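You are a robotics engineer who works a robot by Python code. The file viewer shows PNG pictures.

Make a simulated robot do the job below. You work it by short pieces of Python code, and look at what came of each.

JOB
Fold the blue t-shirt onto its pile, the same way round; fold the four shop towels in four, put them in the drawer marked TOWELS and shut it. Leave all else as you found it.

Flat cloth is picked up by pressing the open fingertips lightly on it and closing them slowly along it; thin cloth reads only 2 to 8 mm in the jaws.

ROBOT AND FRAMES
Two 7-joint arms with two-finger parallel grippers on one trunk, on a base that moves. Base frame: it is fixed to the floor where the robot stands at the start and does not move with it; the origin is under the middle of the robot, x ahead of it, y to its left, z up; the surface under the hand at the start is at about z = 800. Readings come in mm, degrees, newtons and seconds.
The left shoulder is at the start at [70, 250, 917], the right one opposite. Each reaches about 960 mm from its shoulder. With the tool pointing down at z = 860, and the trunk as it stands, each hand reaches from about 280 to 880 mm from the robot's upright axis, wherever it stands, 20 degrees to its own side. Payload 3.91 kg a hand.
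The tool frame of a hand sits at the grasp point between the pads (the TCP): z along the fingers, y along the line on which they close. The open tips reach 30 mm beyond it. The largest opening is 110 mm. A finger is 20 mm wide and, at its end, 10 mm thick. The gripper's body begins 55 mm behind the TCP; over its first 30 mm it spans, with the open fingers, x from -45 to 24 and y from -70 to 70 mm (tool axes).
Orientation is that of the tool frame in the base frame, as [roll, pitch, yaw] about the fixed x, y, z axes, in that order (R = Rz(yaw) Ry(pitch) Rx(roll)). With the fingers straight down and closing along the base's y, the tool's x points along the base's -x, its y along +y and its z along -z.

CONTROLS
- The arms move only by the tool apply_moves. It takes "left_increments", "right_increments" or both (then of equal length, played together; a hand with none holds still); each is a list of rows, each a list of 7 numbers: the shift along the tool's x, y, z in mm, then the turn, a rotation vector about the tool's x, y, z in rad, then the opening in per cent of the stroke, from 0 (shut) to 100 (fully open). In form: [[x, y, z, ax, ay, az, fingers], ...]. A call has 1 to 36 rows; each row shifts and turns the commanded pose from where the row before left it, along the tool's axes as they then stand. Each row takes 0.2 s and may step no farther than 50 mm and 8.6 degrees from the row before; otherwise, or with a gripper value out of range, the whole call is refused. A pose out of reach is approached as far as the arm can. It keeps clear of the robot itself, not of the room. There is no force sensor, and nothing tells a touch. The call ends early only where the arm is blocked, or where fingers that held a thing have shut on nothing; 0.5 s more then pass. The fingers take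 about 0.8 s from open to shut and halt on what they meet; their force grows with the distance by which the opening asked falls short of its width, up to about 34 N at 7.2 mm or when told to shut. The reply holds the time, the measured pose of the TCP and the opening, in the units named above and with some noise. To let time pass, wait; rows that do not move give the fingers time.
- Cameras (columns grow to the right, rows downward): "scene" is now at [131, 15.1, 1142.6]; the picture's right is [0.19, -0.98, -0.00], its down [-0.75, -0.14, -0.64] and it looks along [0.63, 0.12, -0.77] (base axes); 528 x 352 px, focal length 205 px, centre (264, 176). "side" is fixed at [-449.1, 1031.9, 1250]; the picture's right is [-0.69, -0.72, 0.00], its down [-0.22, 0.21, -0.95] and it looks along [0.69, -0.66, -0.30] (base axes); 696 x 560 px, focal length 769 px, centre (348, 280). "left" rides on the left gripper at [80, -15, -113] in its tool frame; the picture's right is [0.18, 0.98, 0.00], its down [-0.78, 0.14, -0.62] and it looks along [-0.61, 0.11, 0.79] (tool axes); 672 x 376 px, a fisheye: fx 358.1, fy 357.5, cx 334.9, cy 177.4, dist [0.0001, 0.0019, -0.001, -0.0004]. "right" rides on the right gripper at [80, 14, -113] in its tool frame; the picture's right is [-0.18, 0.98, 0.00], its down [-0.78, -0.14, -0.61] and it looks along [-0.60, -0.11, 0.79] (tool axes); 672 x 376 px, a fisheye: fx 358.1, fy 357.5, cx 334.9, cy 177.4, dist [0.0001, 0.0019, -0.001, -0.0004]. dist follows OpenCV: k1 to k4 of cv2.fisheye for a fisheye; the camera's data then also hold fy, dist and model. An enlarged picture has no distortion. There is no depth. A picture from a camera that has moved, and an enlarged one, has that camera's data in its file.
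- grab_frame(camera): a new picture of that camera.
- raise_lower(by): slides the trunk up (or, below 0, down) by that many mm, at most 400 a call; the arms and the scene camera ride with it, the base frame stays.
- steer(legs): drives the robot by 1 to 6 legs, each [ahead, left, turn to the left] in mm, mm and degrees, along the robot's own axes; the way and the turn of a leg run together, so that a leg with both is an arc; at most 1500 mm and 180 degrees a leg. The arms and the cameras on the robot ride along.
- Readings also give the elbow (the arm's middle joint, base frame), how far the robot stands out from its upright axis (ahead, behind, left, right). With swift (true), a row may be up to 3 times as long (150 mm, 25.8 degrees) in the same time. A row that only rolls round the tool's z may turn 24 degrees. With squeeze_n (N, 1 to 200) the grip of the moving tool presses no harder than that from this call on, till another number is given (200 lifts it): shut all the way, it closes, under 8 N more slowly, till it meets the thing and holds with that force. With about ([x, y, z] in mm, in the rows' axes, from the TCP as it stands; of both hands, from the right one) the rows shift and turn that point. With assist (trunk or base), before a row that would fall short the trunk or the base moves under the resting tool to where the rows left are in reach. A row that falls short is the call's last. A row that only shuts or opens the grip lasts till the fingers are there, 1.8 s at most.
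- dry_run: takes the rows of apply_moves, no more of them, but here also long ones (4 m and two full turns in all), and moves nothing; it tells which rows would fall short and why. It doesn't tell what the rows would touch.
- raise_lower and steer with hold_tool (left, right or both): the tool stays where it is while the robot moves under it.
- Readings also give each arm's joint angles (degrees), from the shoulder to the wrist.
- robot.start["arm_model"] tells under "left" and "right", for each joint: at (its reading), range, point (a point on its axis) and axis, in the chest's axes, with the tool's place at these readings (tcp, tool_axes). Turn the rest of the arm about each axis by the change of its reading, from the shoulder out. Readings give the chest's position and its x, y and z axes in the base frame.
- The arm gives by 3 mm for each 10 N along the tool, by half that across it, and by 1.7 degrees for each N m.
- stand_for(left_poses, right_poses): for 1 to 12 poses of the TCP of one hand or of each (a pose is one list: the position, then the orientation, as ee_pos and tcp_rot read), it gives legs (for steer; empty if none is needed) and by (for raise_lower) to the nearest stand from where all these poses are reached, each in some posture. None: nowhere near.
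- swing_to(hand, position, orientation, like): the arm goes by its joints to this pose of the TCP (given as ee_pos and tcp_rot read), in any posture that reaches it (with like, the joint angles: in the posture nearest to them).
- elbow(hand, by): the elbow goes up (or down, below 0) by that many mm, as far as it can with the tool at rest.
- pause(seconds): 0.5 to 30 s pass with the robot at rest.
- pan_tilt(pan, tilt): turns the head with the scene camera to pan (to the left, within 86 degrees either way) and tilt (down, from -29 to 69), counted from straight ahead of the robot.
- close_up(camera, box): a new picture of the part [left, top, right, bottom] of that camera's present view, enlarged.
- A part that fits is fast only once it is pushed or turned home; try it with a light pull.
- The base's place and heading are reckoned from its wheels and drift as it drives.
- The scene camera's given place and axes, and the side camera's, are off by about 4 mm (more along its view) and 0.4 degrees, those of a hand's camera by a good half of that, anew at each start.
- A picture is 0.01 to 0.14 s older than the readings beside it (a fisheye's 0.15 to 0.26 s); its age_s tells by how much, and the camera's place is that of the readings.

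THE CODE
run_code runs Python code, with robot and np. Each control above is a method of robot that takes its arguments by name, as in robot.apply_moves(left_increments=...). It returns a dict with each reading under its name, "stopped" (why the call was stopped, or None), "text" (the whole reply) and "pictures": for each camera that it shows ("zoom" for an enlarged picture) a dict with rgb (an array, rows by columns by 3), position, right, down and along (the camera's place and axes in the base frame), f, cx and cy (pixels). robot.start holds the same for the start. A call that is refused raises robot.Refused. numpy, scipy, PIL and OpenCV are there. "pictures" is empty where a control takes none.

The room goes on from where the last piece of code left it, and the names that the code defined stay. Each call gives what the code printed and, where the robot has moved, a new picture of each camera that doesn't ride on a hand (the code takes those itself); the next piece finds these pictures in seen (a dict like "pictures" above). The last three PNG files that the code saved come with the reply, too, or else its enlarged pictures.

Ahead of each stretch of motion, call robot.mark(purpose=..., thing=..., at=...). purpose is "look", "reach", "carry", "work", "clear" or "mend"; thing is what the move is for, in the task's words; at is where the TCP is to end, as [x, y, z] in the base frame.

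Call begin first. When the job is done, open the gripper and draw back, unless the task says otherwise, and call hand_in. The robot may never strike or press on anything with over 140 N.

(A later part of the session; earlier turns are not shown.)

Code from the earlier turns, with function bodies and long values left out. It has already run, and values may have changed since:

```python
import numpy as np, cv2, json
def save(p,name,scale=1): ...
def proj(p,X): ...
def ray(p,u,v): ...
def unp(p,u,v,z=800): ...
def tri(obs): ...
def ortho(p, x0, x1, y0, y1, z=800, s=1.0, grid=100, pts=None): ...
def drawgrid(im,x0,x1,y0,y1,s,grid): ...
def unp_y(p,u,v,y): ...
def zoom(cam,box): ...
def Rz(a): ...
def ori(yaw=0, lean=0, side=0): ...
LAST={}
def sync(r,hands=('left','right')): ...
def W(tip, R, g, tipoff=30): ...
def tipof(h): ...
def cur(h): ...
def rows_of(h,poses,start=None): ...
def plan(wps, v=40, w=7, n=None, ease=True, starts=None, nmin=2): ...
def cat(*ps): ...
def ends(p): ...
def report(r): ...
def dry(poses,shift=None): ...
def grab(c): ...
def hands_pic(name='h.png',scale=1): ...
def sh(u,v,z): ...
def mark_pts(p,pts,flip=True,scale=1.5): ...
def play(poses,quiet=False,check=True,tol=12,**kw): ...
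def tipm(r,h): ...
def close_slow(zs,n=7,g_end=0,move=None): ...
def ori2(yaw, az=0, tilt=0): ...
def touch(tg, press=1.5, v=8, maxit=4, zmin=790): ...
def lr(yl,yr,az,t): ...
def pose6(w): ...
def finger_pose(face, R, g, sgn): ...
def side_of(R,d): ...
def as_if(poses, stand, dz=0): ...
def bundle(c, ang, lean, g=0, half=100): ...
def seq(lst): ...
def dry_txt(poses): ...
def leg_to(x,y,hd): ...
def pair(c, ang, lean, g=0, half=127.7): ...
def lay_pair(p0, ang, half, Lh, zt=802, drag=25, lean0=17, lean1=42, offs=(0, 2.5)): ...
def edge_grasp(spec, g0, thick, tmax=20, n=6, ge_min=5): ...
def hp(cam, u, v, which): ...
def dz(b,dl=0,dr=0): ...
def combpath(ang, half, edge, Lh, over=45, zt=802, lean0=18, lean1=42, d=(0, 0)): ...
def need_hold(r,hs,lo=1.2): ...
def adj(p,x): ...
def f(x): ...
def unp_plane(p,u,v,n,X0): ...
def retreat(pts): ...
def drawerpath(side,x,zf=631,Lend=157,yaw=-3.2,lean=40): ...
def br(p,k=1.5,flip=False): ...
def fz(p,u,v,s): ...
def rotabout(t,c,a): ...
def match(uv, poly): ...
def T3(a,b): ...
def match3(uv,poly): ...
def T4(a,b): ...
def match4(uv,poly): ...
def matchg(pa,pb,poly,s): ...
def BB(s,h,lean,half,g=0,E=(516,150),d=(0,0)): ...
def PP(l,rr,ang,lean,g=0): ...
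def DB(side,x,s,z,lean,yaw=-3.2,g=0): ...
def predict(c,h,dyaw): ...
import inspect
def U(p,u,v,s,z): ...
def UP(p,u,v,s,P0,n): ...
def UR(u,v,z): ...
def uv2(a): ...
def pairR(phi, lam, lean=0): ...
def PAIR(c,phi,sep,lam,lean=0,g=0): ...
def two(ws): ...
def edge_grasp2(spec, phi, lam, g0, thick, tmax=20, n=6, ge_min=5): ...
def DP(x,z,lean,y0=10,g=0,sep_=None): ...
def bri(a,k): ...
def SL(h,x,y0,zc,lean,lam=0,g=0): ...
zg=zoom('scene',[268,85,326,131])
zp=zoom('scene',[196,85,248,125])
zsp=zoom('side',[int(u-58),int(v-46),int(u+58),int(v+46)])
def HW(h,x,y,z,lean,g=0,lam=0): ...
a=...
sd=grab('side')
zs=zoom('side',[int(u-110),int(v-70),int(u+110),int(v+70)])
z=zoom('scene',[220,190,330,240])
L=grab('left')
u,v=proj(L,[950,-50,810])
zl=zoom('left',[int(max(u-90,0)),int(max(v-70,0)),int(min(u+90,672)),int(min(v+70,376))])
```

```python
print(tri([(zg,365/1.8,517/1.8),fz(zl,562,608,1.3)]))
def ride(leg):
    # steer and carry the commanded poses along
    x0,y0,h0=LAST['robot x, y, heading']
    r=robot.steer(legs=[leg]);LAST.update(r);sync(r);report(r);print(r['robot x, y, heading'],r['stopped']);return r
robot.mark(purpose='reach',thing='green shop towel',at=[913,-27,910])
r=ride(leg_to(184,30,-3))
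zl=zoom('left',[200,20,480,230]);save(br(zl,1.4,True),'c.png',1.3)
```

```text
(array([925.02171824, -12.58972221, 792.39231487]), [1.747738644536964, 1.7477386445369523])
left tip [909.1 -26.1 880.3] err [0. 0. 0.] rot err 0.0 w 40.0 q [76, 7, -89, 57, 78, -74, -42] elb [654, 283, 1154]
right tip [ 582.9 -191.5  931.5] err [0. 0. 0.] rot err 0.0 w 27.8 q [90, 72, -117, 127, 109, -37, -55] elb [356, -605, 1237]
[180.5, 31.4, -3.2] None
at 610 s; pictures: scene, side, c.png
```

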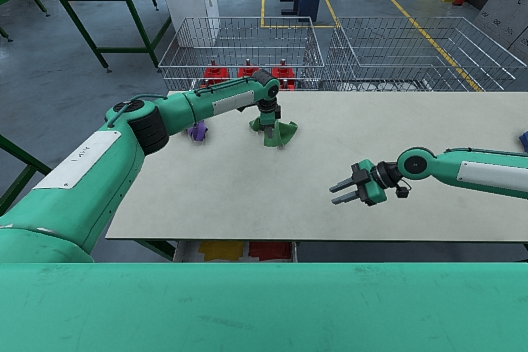

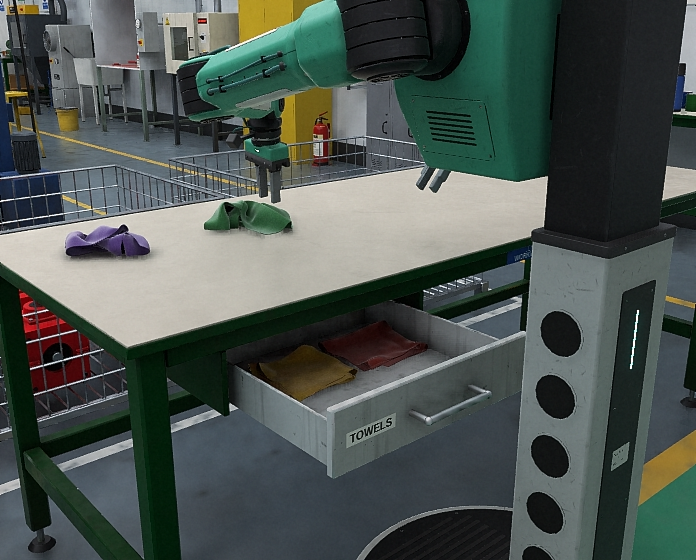

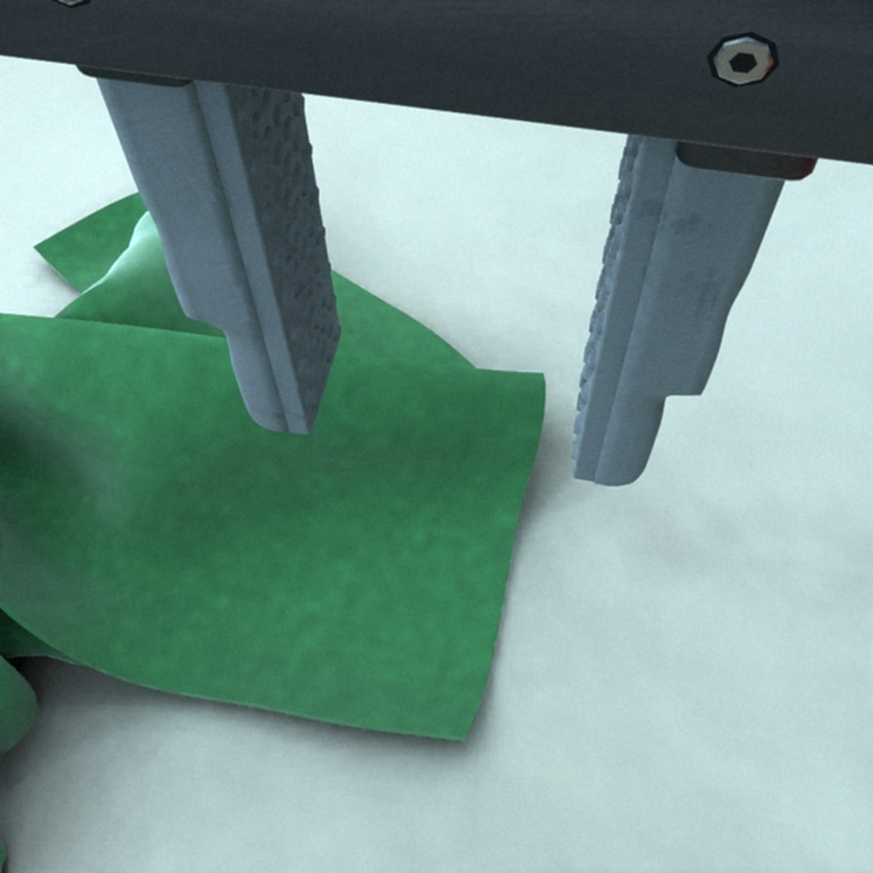

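```python
for nm,uv in dict(A=(466,740),e1=(490,672),e2=(512,560),e3=(535,460),s1=(300,720),s2=(150,688),B=(35,247),B1=(138,192),B2=(80,293)).items(): print(nm,U(zl,*uv,1.3,802))
print(U(zl,466,740,1.3,808))
z=zoom('scene',[235,100,310,160]);save(br(z,1.4),'a.png',1.8)
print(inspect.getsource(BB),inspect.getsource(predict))
```

```text
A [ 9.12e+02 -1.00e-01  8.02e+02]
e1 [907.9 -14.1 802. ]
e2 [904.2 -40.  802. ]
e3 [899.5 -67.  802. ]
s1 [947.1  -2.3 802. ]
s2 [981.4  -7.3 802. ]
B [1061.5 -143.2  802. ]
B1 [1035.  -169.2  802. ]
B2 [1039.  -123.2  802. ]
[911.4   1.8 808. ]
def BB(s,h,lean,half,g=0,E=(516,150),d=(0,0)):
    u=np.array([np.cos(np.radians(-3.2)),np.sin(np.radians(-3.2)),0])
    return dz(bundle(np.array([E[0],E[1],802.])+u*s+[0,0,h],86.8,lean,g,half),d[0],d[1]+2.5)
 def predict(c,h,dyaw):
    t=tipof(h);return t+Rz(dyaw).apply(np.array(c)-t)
at 610 s; pictures: a.png
```

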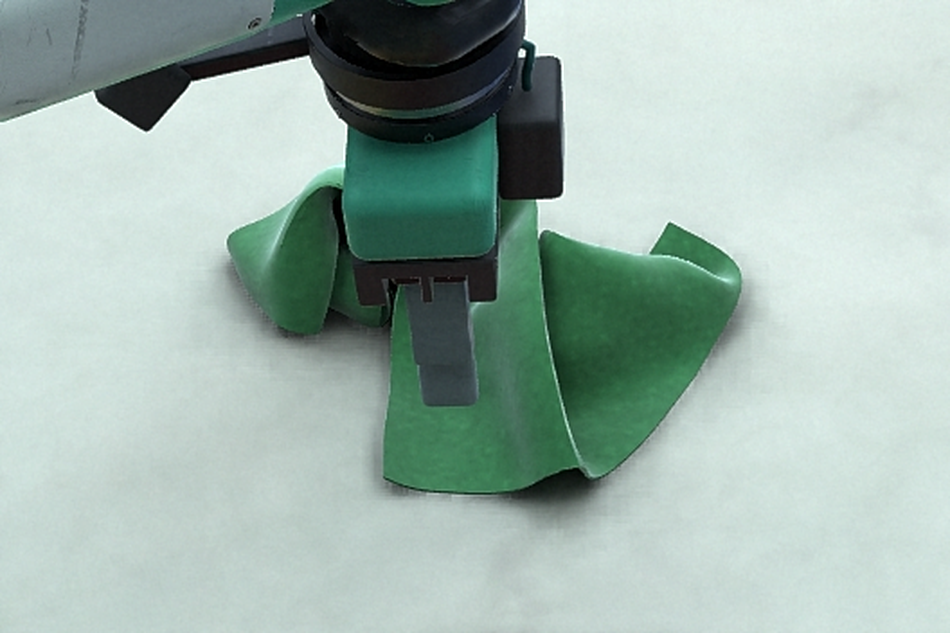

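```python
def touch(tg,press=1.5,v=8,maxit=5,zmin=788,step=2.5):
    # come down to 5 mm over the guess, read the bias there, then go on until the error grows
    hs=list(tg)
    z={h:tg[h][2]+6 for h in hs}
    r=play(plan({h:[W([*tg[h][:2],z[h]],tg[h][3],tg[h][4])] for h in hs},v=max(v,25)),quiet=True)
    e0={h:tipm(r,h)[2]-z[h] for h in hs};z={h:tg[h][2]-press+step for h in hs};need={h:True for h in hs}
    for it in range(maxit):
        for h in hs:
            if need[h]: z[h]=max(z[h]-step,zmin)
        r=play(plan({h:[W([*tg[h][:2],z[h]],tg[h][3],tg[h][4])] for h in hs},n=1),quiet=True)
        need={h:tipm(r,h)[2]-z[h]-e0[h]<0.8 for h in hs}
        if not any(need.values()): break
    report(r);print('bias',e0)
    return {h:tipm(r,h)[2]-e0[h] for h in hs}
print(dry_txt(plan({'left':[W([914,-20,797],pairR(-99,3,-2)[0],40),W([934,-23,797],pairR(-99,3,-10)[0],0)]})))
robot.mark(purpose='reach',thing='green shop towel',at=[930,-22,830])
cl=edge_grasp2({'left':((934,-23),800)},-99,3,40,2,tmax=10)
zl=zoom('left',[230,50,450,220])
r=play(cl)
zl2=zoom('left',[230,50,450,220])
save(np.hstack([br(zl,1.5,True),br(zl2,1.5,True)]),'c.png',1.0)
```

```text
every row is in reach
left tip [914.7 -20.5 801. ] err [ 0.4 -0.5  3. ] rot err 0.2 w 40.2 q [71, -1, -89, 40, 78, -73, -55] elb [640, 233, 1116]
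right tip [ 582.5 -191.7  931.5] err [-0.4 -0.2  0. ] rot err 0.0 w 27.8 q [90, 72, -117, 127, 109, -37, -55] elb [356, -604, 1238]
bias {'left': np.float64(-0.9477029095565968)}
{'left': np.float64(801.9047442054953)} {'left': np.float64(799.5)}
left tip [930.9 -23.  801.9] err [-0.7 -0.2  0.8] rot err 0.2 w 2.2 q [71, 2, -92, 46, 74, -65, -49] elb [643, 253, 1119]
right tip [ 582.6 -191.5  931.4] err [-0.3  0.  -0.1] rot err 0.0 w 27.8 q [90, 72, -117, 127, 109, -37, -55] elb [356, -604, 1237]
at 613 s; pictures: scene, side, c.png
```

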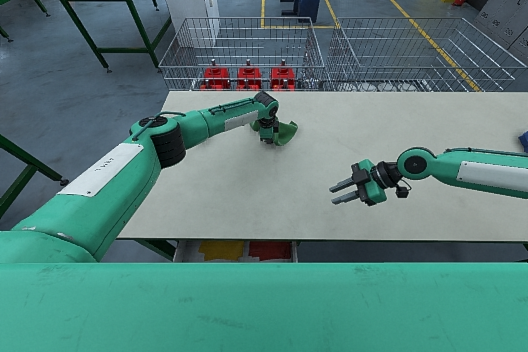

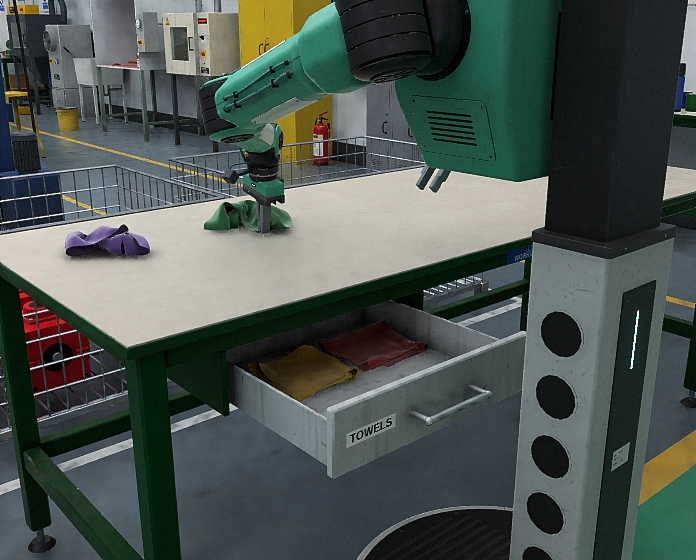

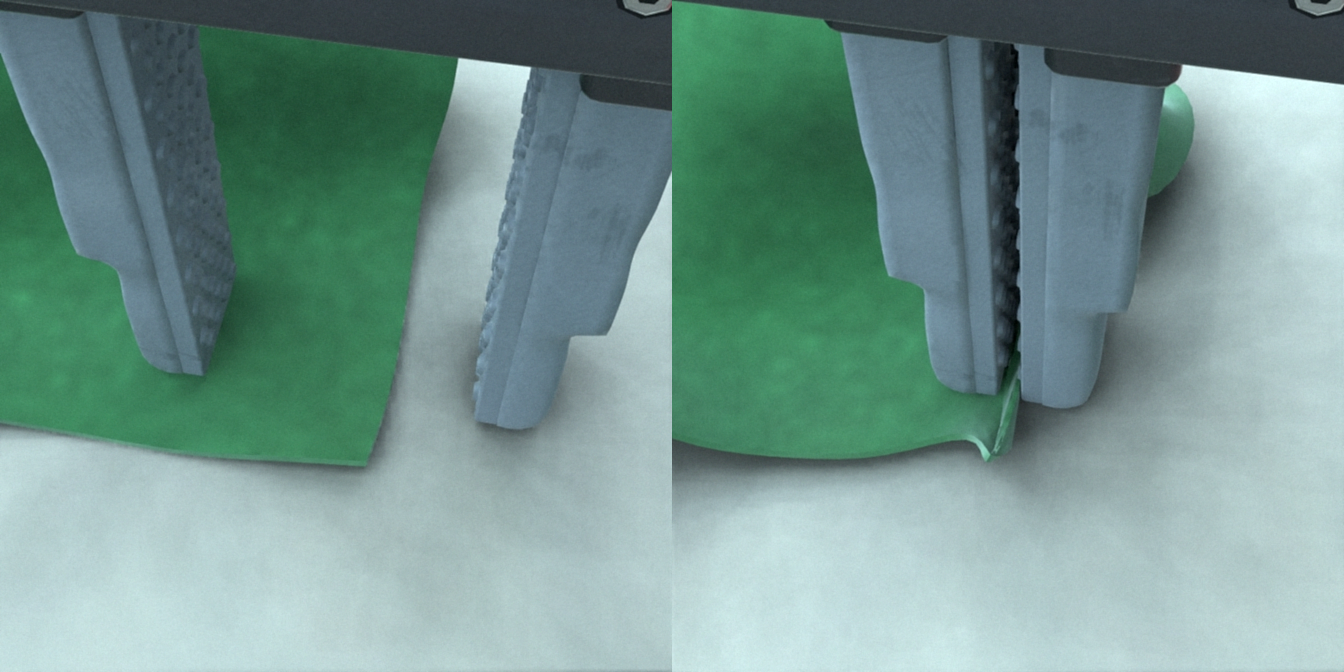

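```python
z1=zoom('left',[305,85,375,145]);save(br(z1,1.7,True),'a.png',1.3)
```

```text
at 613 s; pictures: a.png
```

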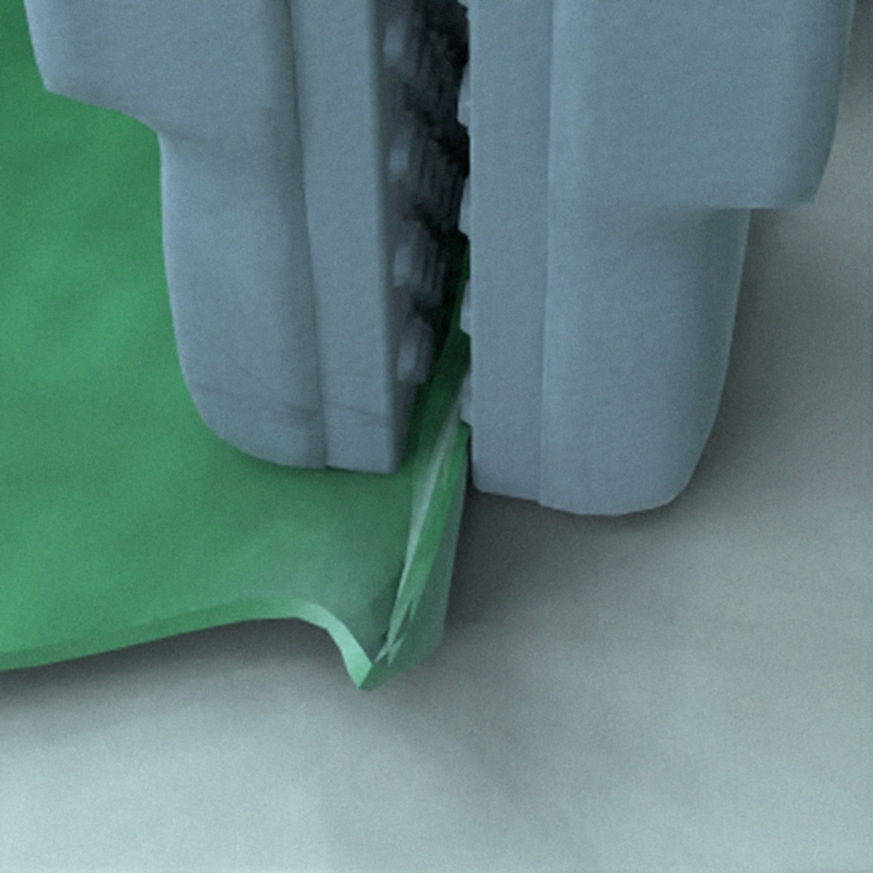

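```python
robot.mark(purpose='carry',thing='green shop towel',at=[700,170,1000])
a=plan({'left':[W([915,-10,850],ori2(-99,170,8),0),W([830,70,930],ori2(-90,170,4),0),W([700,170,975],ori2(-75,170,0),0)]},v=32)
r=play(a)
z=zoom('scene',[170,95,330,215]);save(br(z,1.3),'a.png',1.8)
sd=grab('side');u,v=proj(sd,[800,60,870]);zs=zoom('side',[int(u-90),int(v-70),int(u+90),int(v+70)]);save(br(zs,1.3),'b.png',1.3)
L,R=hands_pic('c.png',1.2)
```

```text
left tip [699.9 170.3 974.1] err [-0.1  0.4 -0.9] rot err 0.2 w 1.9 q [81, 44, -87, 115, 82, -90, -1] elb [577, 523, 1200]
right tip [ 583.3 -191.4  931.1] err [ 0.4  0.1 -0.3] rot err 0.1 w 27.8 q [90, 72, -117, 126, 109, -37, -56] elb [356, -605, 1237]
at 616 s; pictures: scene, side, a.png, b.png, c.png
```

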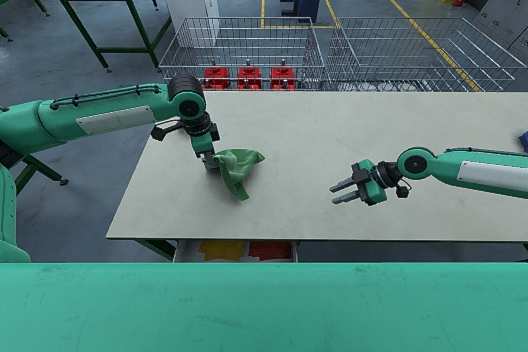

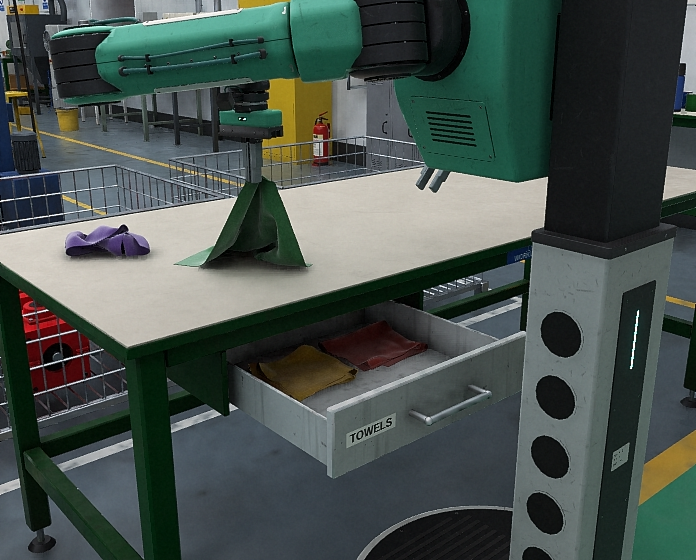

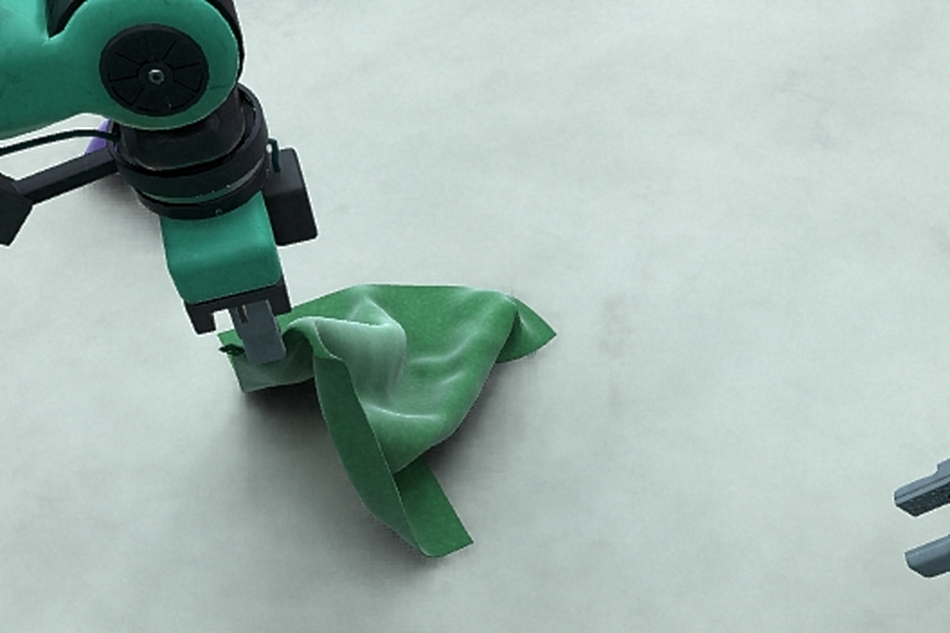

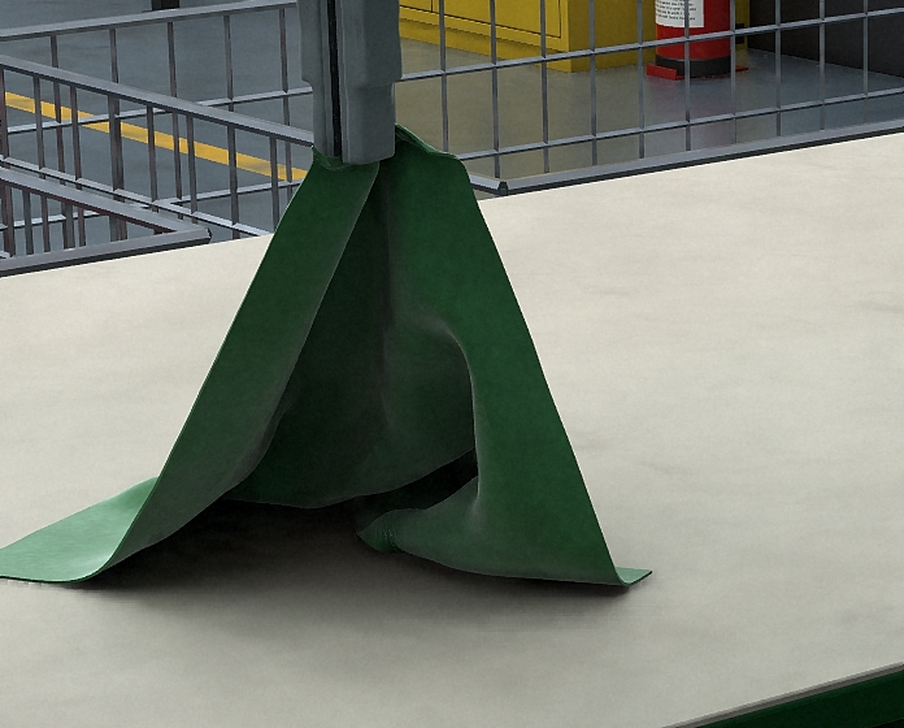

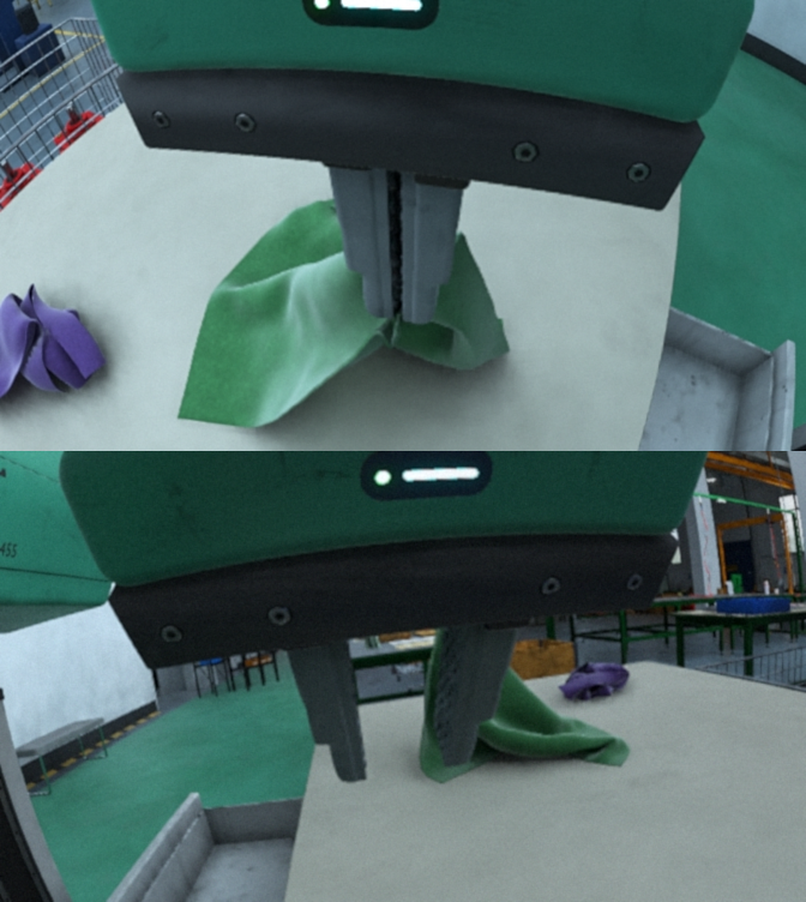

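```python
pts={nm:unp(z,u/1.8,v/1.8,803) for nm,(u,v) in dict(B=(472,543),t=(432,556),s=(425,457),s2=(450,500)).items()}
print({k:v.round(1) for k,v in pts.items()})
B=pts['B']+[0,5,0];ut=pts['t']-pts['B'];us=pts['s']-pts['B']
print('top az',np.degrees(np.arctan2(ut[1],ut[0])),'side az',np.degrees(np.arctan2(us[1],us[0])))
yaw=112
c=B+uv2(yaw)*16+uv2(yaw-90)*7
robot.mark(purpose='reach',thing='green shop towel',at=[float(c[0]),float(c[1]),865])
a=plan({'left':[W([700,180,962],ori2(-75,170,0),0),W([700,192,948],ori2(-75,170,0),0)],'right':[W([600,-20,890],ori2(100,-80,20),36),W([c[0],c[1],836],ori2(yaw,-70,4),40)]},v=35)
r=play(a)
zr=zoom('right',[200,20,480,230]);save(br(zr,1.5,True),'c.png',1.3)
```

```text
{'B': array([657.1,  58.4, 803. ]), 't': array([648.6,  85.7, 803. ]), 's': array([728.6,  91.3, 803. ]), 's2': array([691.9,  73.4, 803. ])}
top az 107.21515628231955 side az 24.670899635068952
left tip [700.2 192.3 946.8] err [ 0.2  0.5 -1.2] rot err 0.4 w 1.9 q [79, 46, -89, 116, 80, -87, -3] elb [564, 538, 1192]
right tip [657.7  80.3 835.9] err [ 0.2 -0.5 -0.1] rot err 0.3 w 40.0 q [90, 5, -119, 96, 88, -58, -23] elb [637, -258, 1236]
at 620 s; pictures: scene, side, c.png
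```

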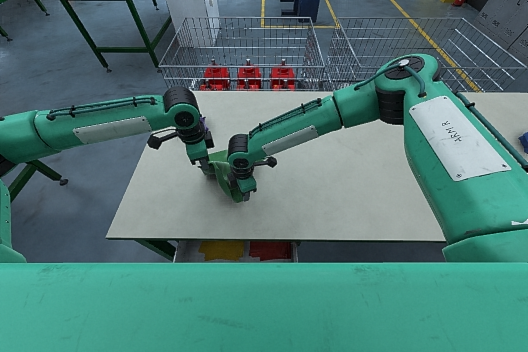

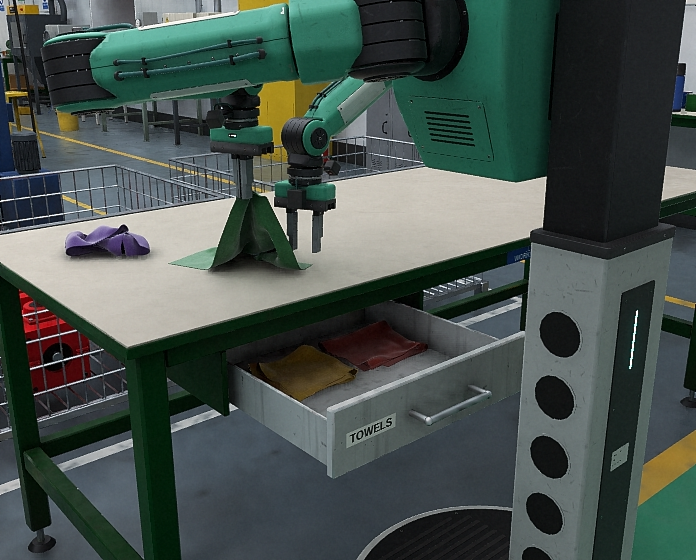

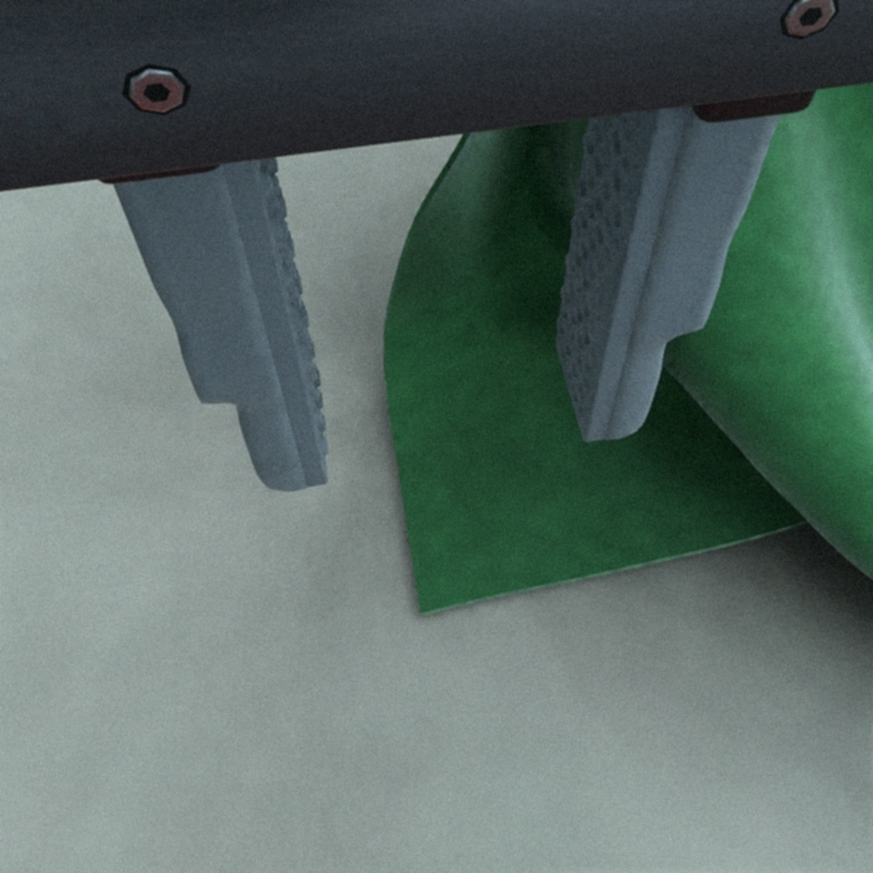

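```python
Bc=U(zr,420,612,1.3,804);t1=U(zr,392,430,1.3,804);s1=U(zr,660,560,1.3,804)
ut=(t1-Bc)/np.linalg.norm(t1-Bc);yaw=np.degrees(np.arctan2(ut[1],ut[0]));print(Bc,t1,s1,yaw)
face=Bc+ut*18+uv2(yaw-90)*29;print(face)
robot.mark(purpose='reach',thing='green shop towel',at=[float(face[0]),float(face[1]),832])
cl=edge_grasp2({'right':(tuple(face[:2]),804)},yaw-180,0,41,2,tmax=10)
zr=zoom('right',[230,50,450,220])
r=play(cl)
zr2=zoom('right',[230,50,450,220])
save(np.hstack([br(zr,1.5,True),br(zr2,1.5,True)]),'c.png',1.0)
```

```text
[655.6  60.2 804. ] [641.5  95.6 804. ] [696.2  78.3 804. ] 111.71764378651031
[675.88094988  87.65328891 804.        ]
left tip [699.8 192.5 947. ] err [-0.3  0.6 -1. ] rot err 0.4 w 1.9 q [79, 46, -89, 115, 80, -87, -3] elb [564, 538, 1192]
right tip [657.3  79.6 803.7] err [ 0.4 -0.6  1.7] rot err 0.4 w 39.7 q [88, 2, -122, 94, 83, -58, -19] elb [637, -239, 1221]
bias {'right': np.float64(-0.19223259884051913)}
{'right': np.float64(803.9041118466369)} {'right': np.float64(803.5)}
left tip [699.7 192.7 947.4] err [-0.4  0.8 -0.6] rot err 0.4 w 1.9 q [79, 46, -89, 115, 80, -87, -3] elb [564, 538, 1192]
right tip [671.7  86.  804.8] err [-1.8 -0.7  1.8] rot err 0.3 w 2.4 q [89, 2, -124, 97, 72, -54, -11] elb [638, -237, 1228]
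at 623 s; pictures: scene, side, c.png
```

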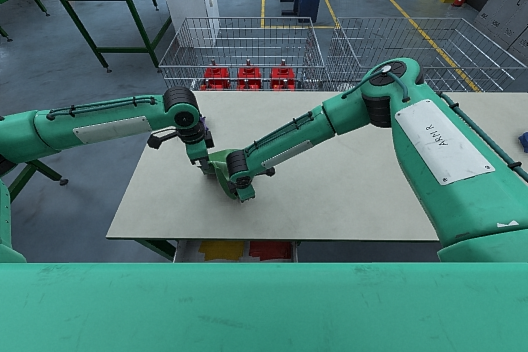

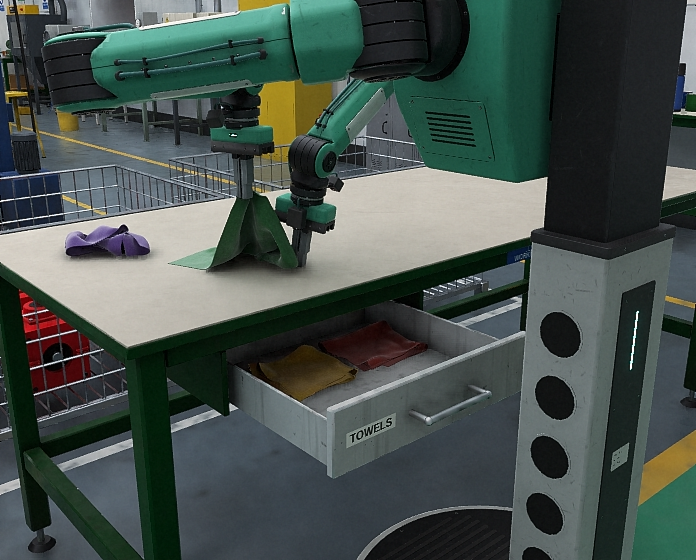

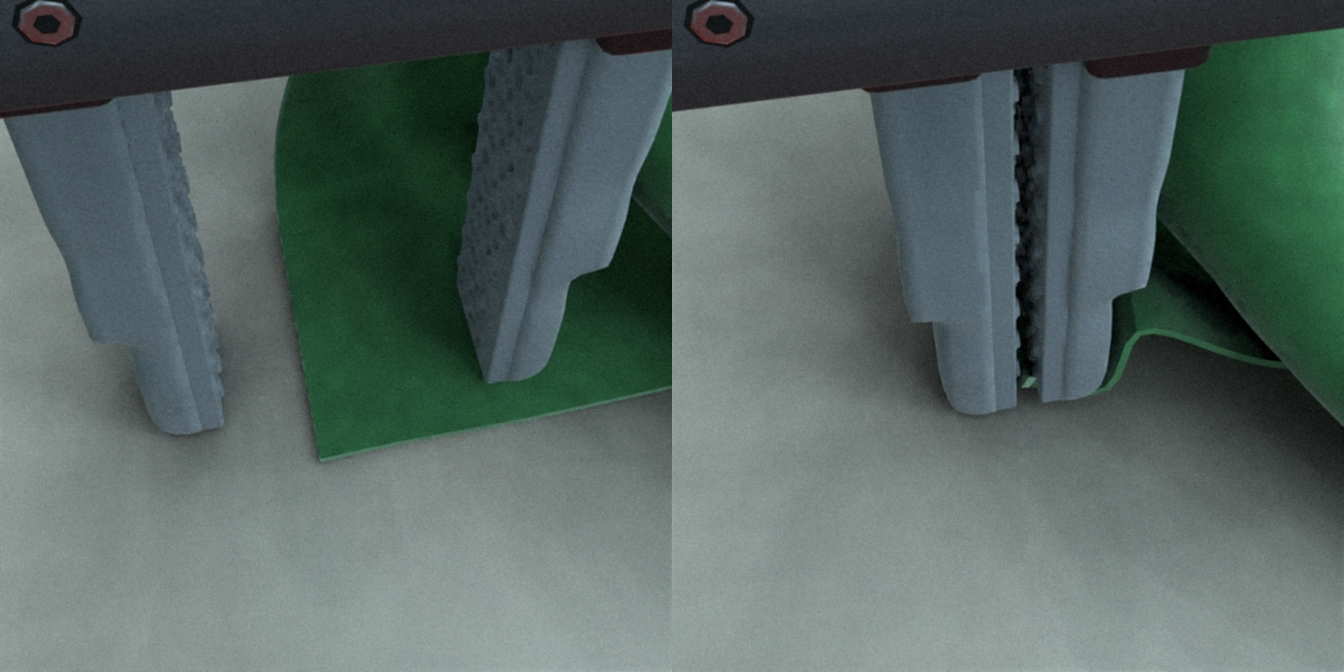

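```python
z1=zoom('right',[290,85,370,150]);save(br(z1,2.2,True),'a.png',1.3)
sd=grab('side');u,v=proj(sd,[672,86,815]);zs=zoom('side',[int(u-25),int(v-20),int(u+25),int(v+20)]);save(br(zs,1.8),'b.png',1.3)
```

```text
at 623 s; pictures: a.png, b.png
```

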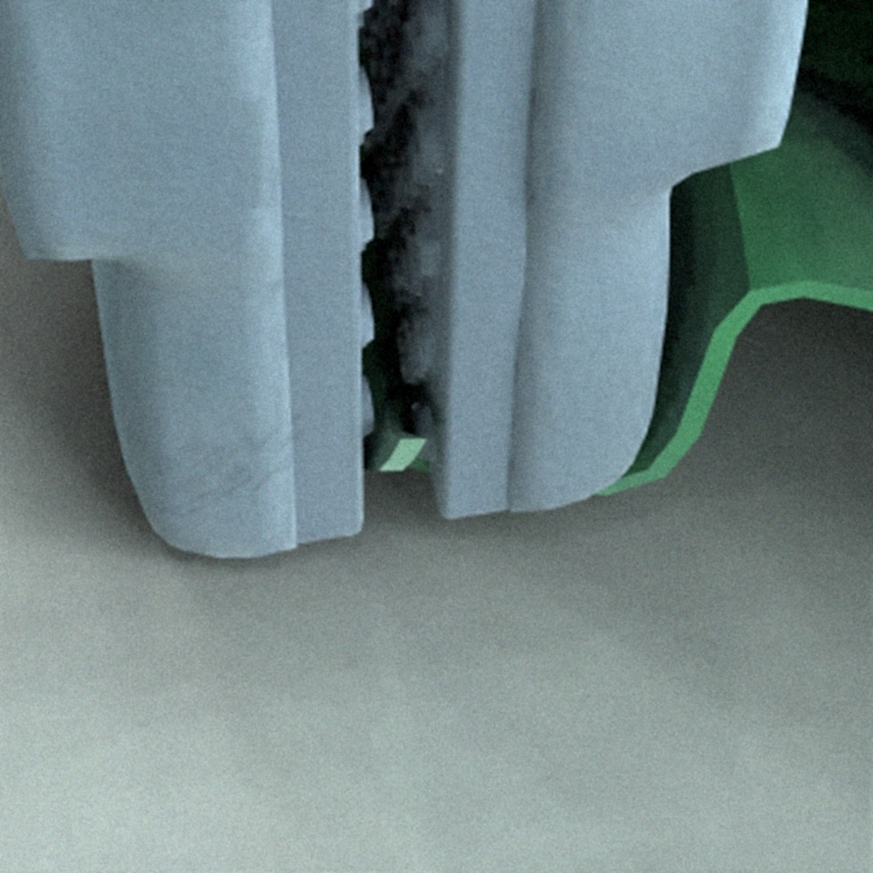

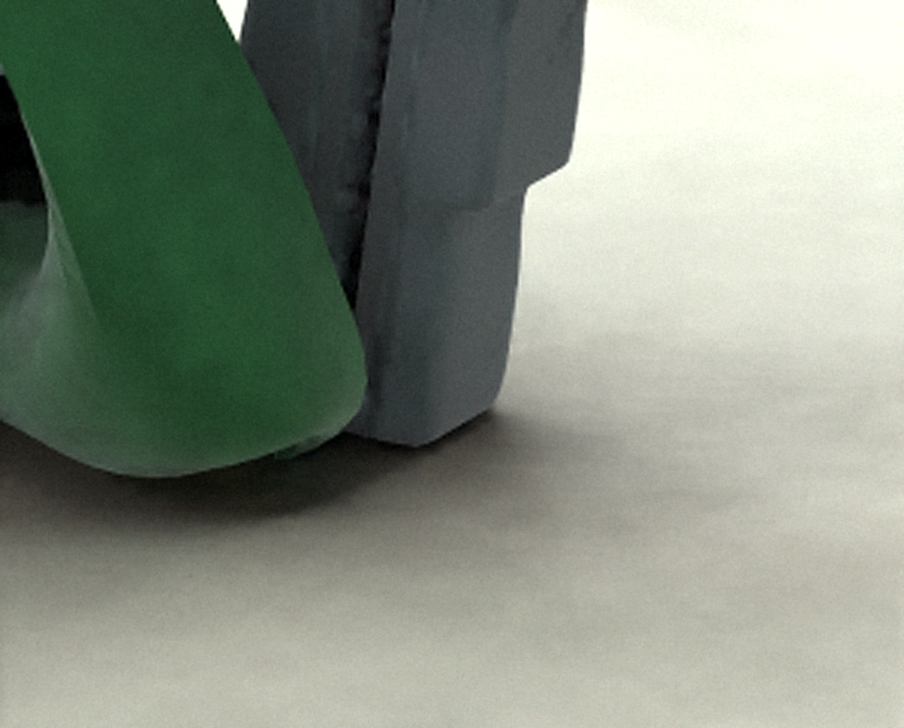

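```python
robot.mark(purpose='mend',thing='green shop towel',at=[660,80,845])
t=tipof('right');R0=ori2(yaw,0,0)
p1=t+uv2(yaw+90)*28-ut*8+[0,0,3]
a=plan({'right':[W(p1,ori2(yaw,yaw+90,5),0)]},v=12,n=3,ease=False)
b=plan({'right':[W(p1+[0,0,2],ori2(yaw,yaw+90,4),12),W(p1+uv2(yaw-90)*6+ut*4+[0,0,14],R0,41)]},n=4,ease=False,starts=ends(a))
r=play(cat(a,b))
zr=zoom('right',[230,50,450,220]);save(br(zr,1.6,True),'c.png',1.3)
```

```text
left tip [700.1 192.1 947. ] err [ 0.1  0.3 -1. ] rot err 0.4 w 1.9 q [79, 46, -89, 115, 80, -86, -3] elb [564, 538, 1194]
right tip [655.2  74.3 819.5] err [ 0.7 -0.6 -0.6] rot err 0.2 w 41.6 q [90, 2, -122, 95, 86, -59, -20] elb [638, -243, 1235]
at 625 s; pictures: scene, side, c.png
```

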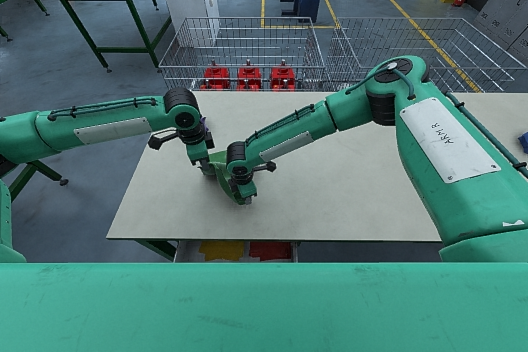

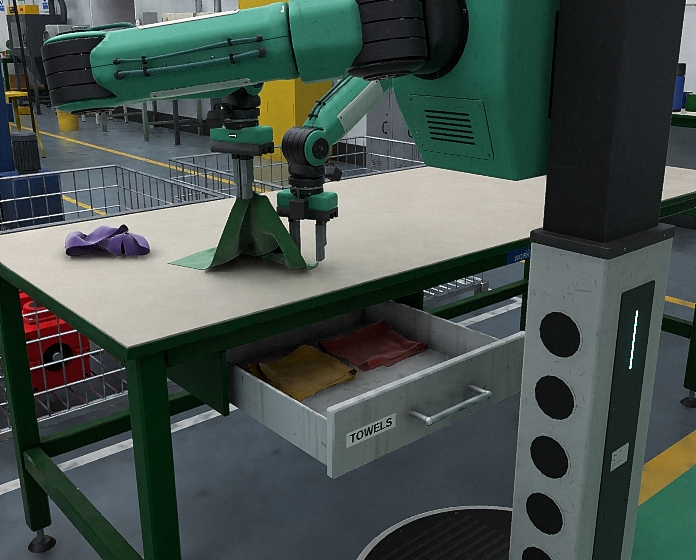

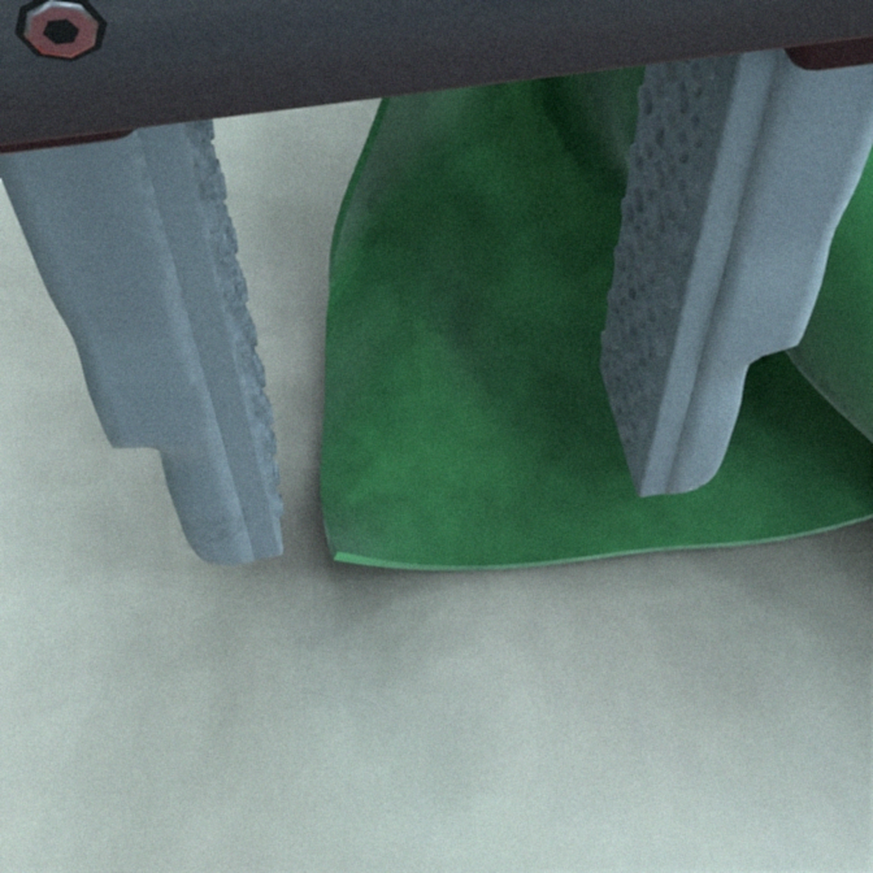

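```python
Bc=U(zr,335,560,1.3,808);t1=U(zr,328,330,1.3,806);s1=U(zr,600,556,1.3,804);print(Bc,t1,s1)
ut=uv2(107);yaw=107.
face=Bc+ut*18+uv2(yaw-90)*28;print(face)
robot.mark(purpose='reach',thing='green shop towel',at=[float(face[0]),float(face[1]),832])
cl=edge_grasp2({'right':(tuple(face[:2]),804.5)},yaw-180,0,41,1,tmax=10,n=7)
zr=zoom('right',[250,60,430,200])
r=play(cl)
zr2=zoom('right',[290,85,370,150])
save(np.hstack([br(zr,1.6,True),br(zr2,2.0,True)]),'c.png',1.0)
```

```text
[641.3  64.4 808. ] [630.6 100.1 806. ] [674.3  73.6 804. ]
[662.81384248  89.79989334 808.        ]
left tip [699.8 192.  947.4] err [-0.3  0.1 -0.6] rot err 0.4 w 1.9 q [79, 46, -89, 115, 80, -86, -3] elb [564, 538, 1194]
right tip [643.4  83.1 804.4] err [ 0.2 -0.6  1.4] rot err 0.1 w 41.6 q [88, 1, -122, 95, 84, -58, -14] elb [637, -232, 1222]
bias {'right': np.float64(-0.5998172297337305)}
{'right': np.float64(804.9998629223351)} {'right': np.float64(804.5)}
left tip [699.8 192.  947.2] err [-0.2  0.2 -0.8] rot err 0.4 w 1.9 q [79, 46, -89, 115, 80, -86, -3] elb [564, 538, 1194]
right tip [660.5  88.4 804.6] err [ 0.1 -0.5  1.2] rot err 0.4 w 2.7 q [87, 0, -121, 92, 85, -59, -16] elb [637, -228, 1219]
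at 629 s; pictures: scene, side, c.png
```

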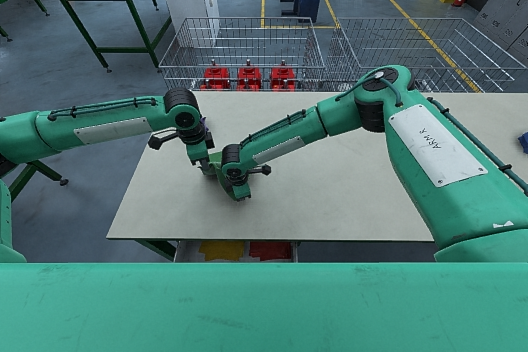

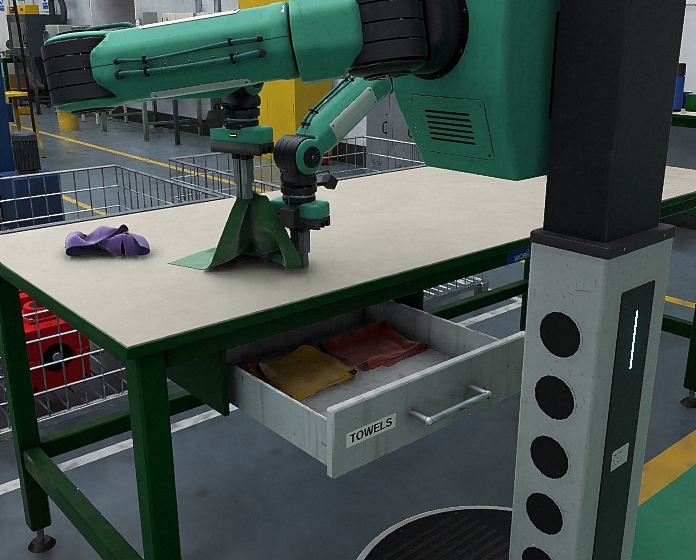

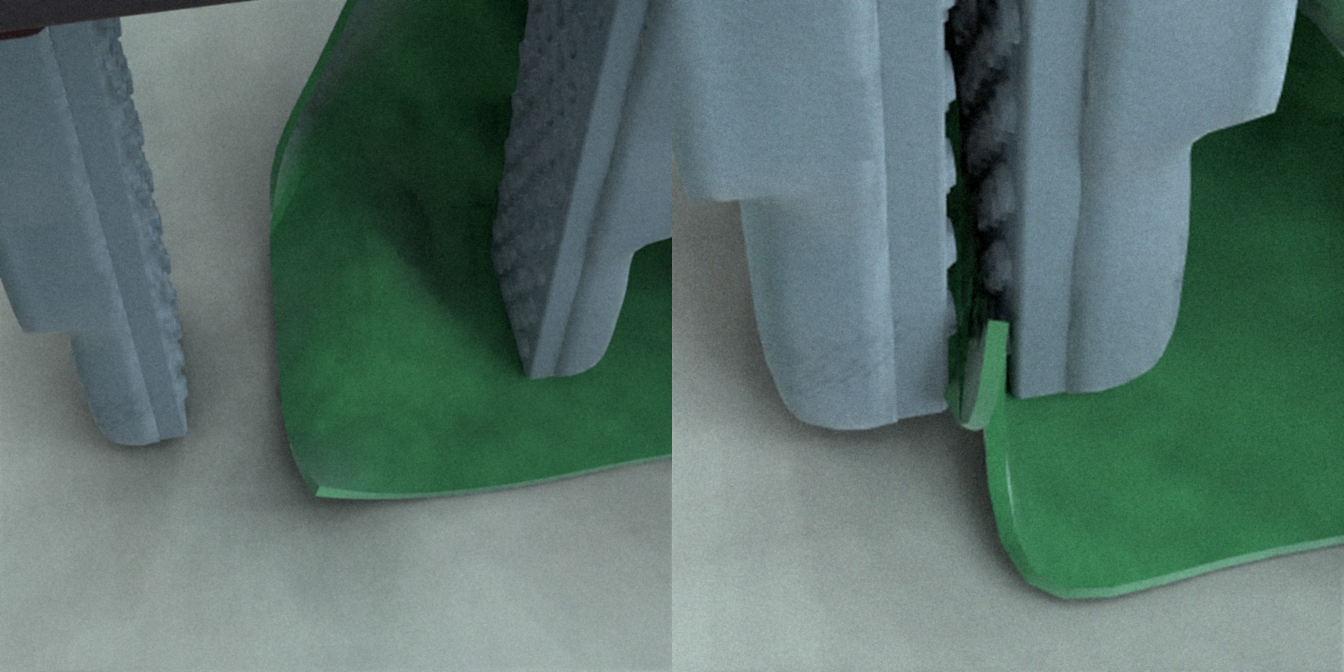

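```python
robot.mark(purpose='carry',thing='green shop towel',at=[655,27,1150])
l,r_=PAIR([655,27,1115],-93.2,256,0,0)
a=plan({'left':[W([692,185,1000],ori2(-82,0,0),0),W([675,170,1070],ori2(-90,0,0),0),l],'right':[W([655,50,880],ori2(100,0,0),0),W([650,-50,1020],ori2(91,0,0),0),r_]},v=36)
r=play(a)
z=zoom('scene',[150,90,380,240]);save(br(z,1.3),'a.png',1.8)
sd=grab('side');u,v=proj(sd,[655,27,980]);zs=zoom('side',[int(u-120),int(v-100),int(u+120),int(v+100)]);save(br(zs,1.4),'b.png',1.3)
L,R=hands_pic('c.png',1.2)
```

```text
left tip [ 662.3  150.3 1115.3] err [ 0.2 -3.9  0.3] rot err 1.1 w 1.9 q [94, 42, -80, 120, 99, -99, -11] elb [588, 513, 1272]
right tip [ 648.4  -98.2 1116.3] err [0.6 2.1 1.3] rot err 1.0 w 2.7 q [119, 34, -109, 118, 111, -77, -12] elb [528, -447, 1408]
at 633 s; pictures: scene, side, a.png, b.png, c.png
```

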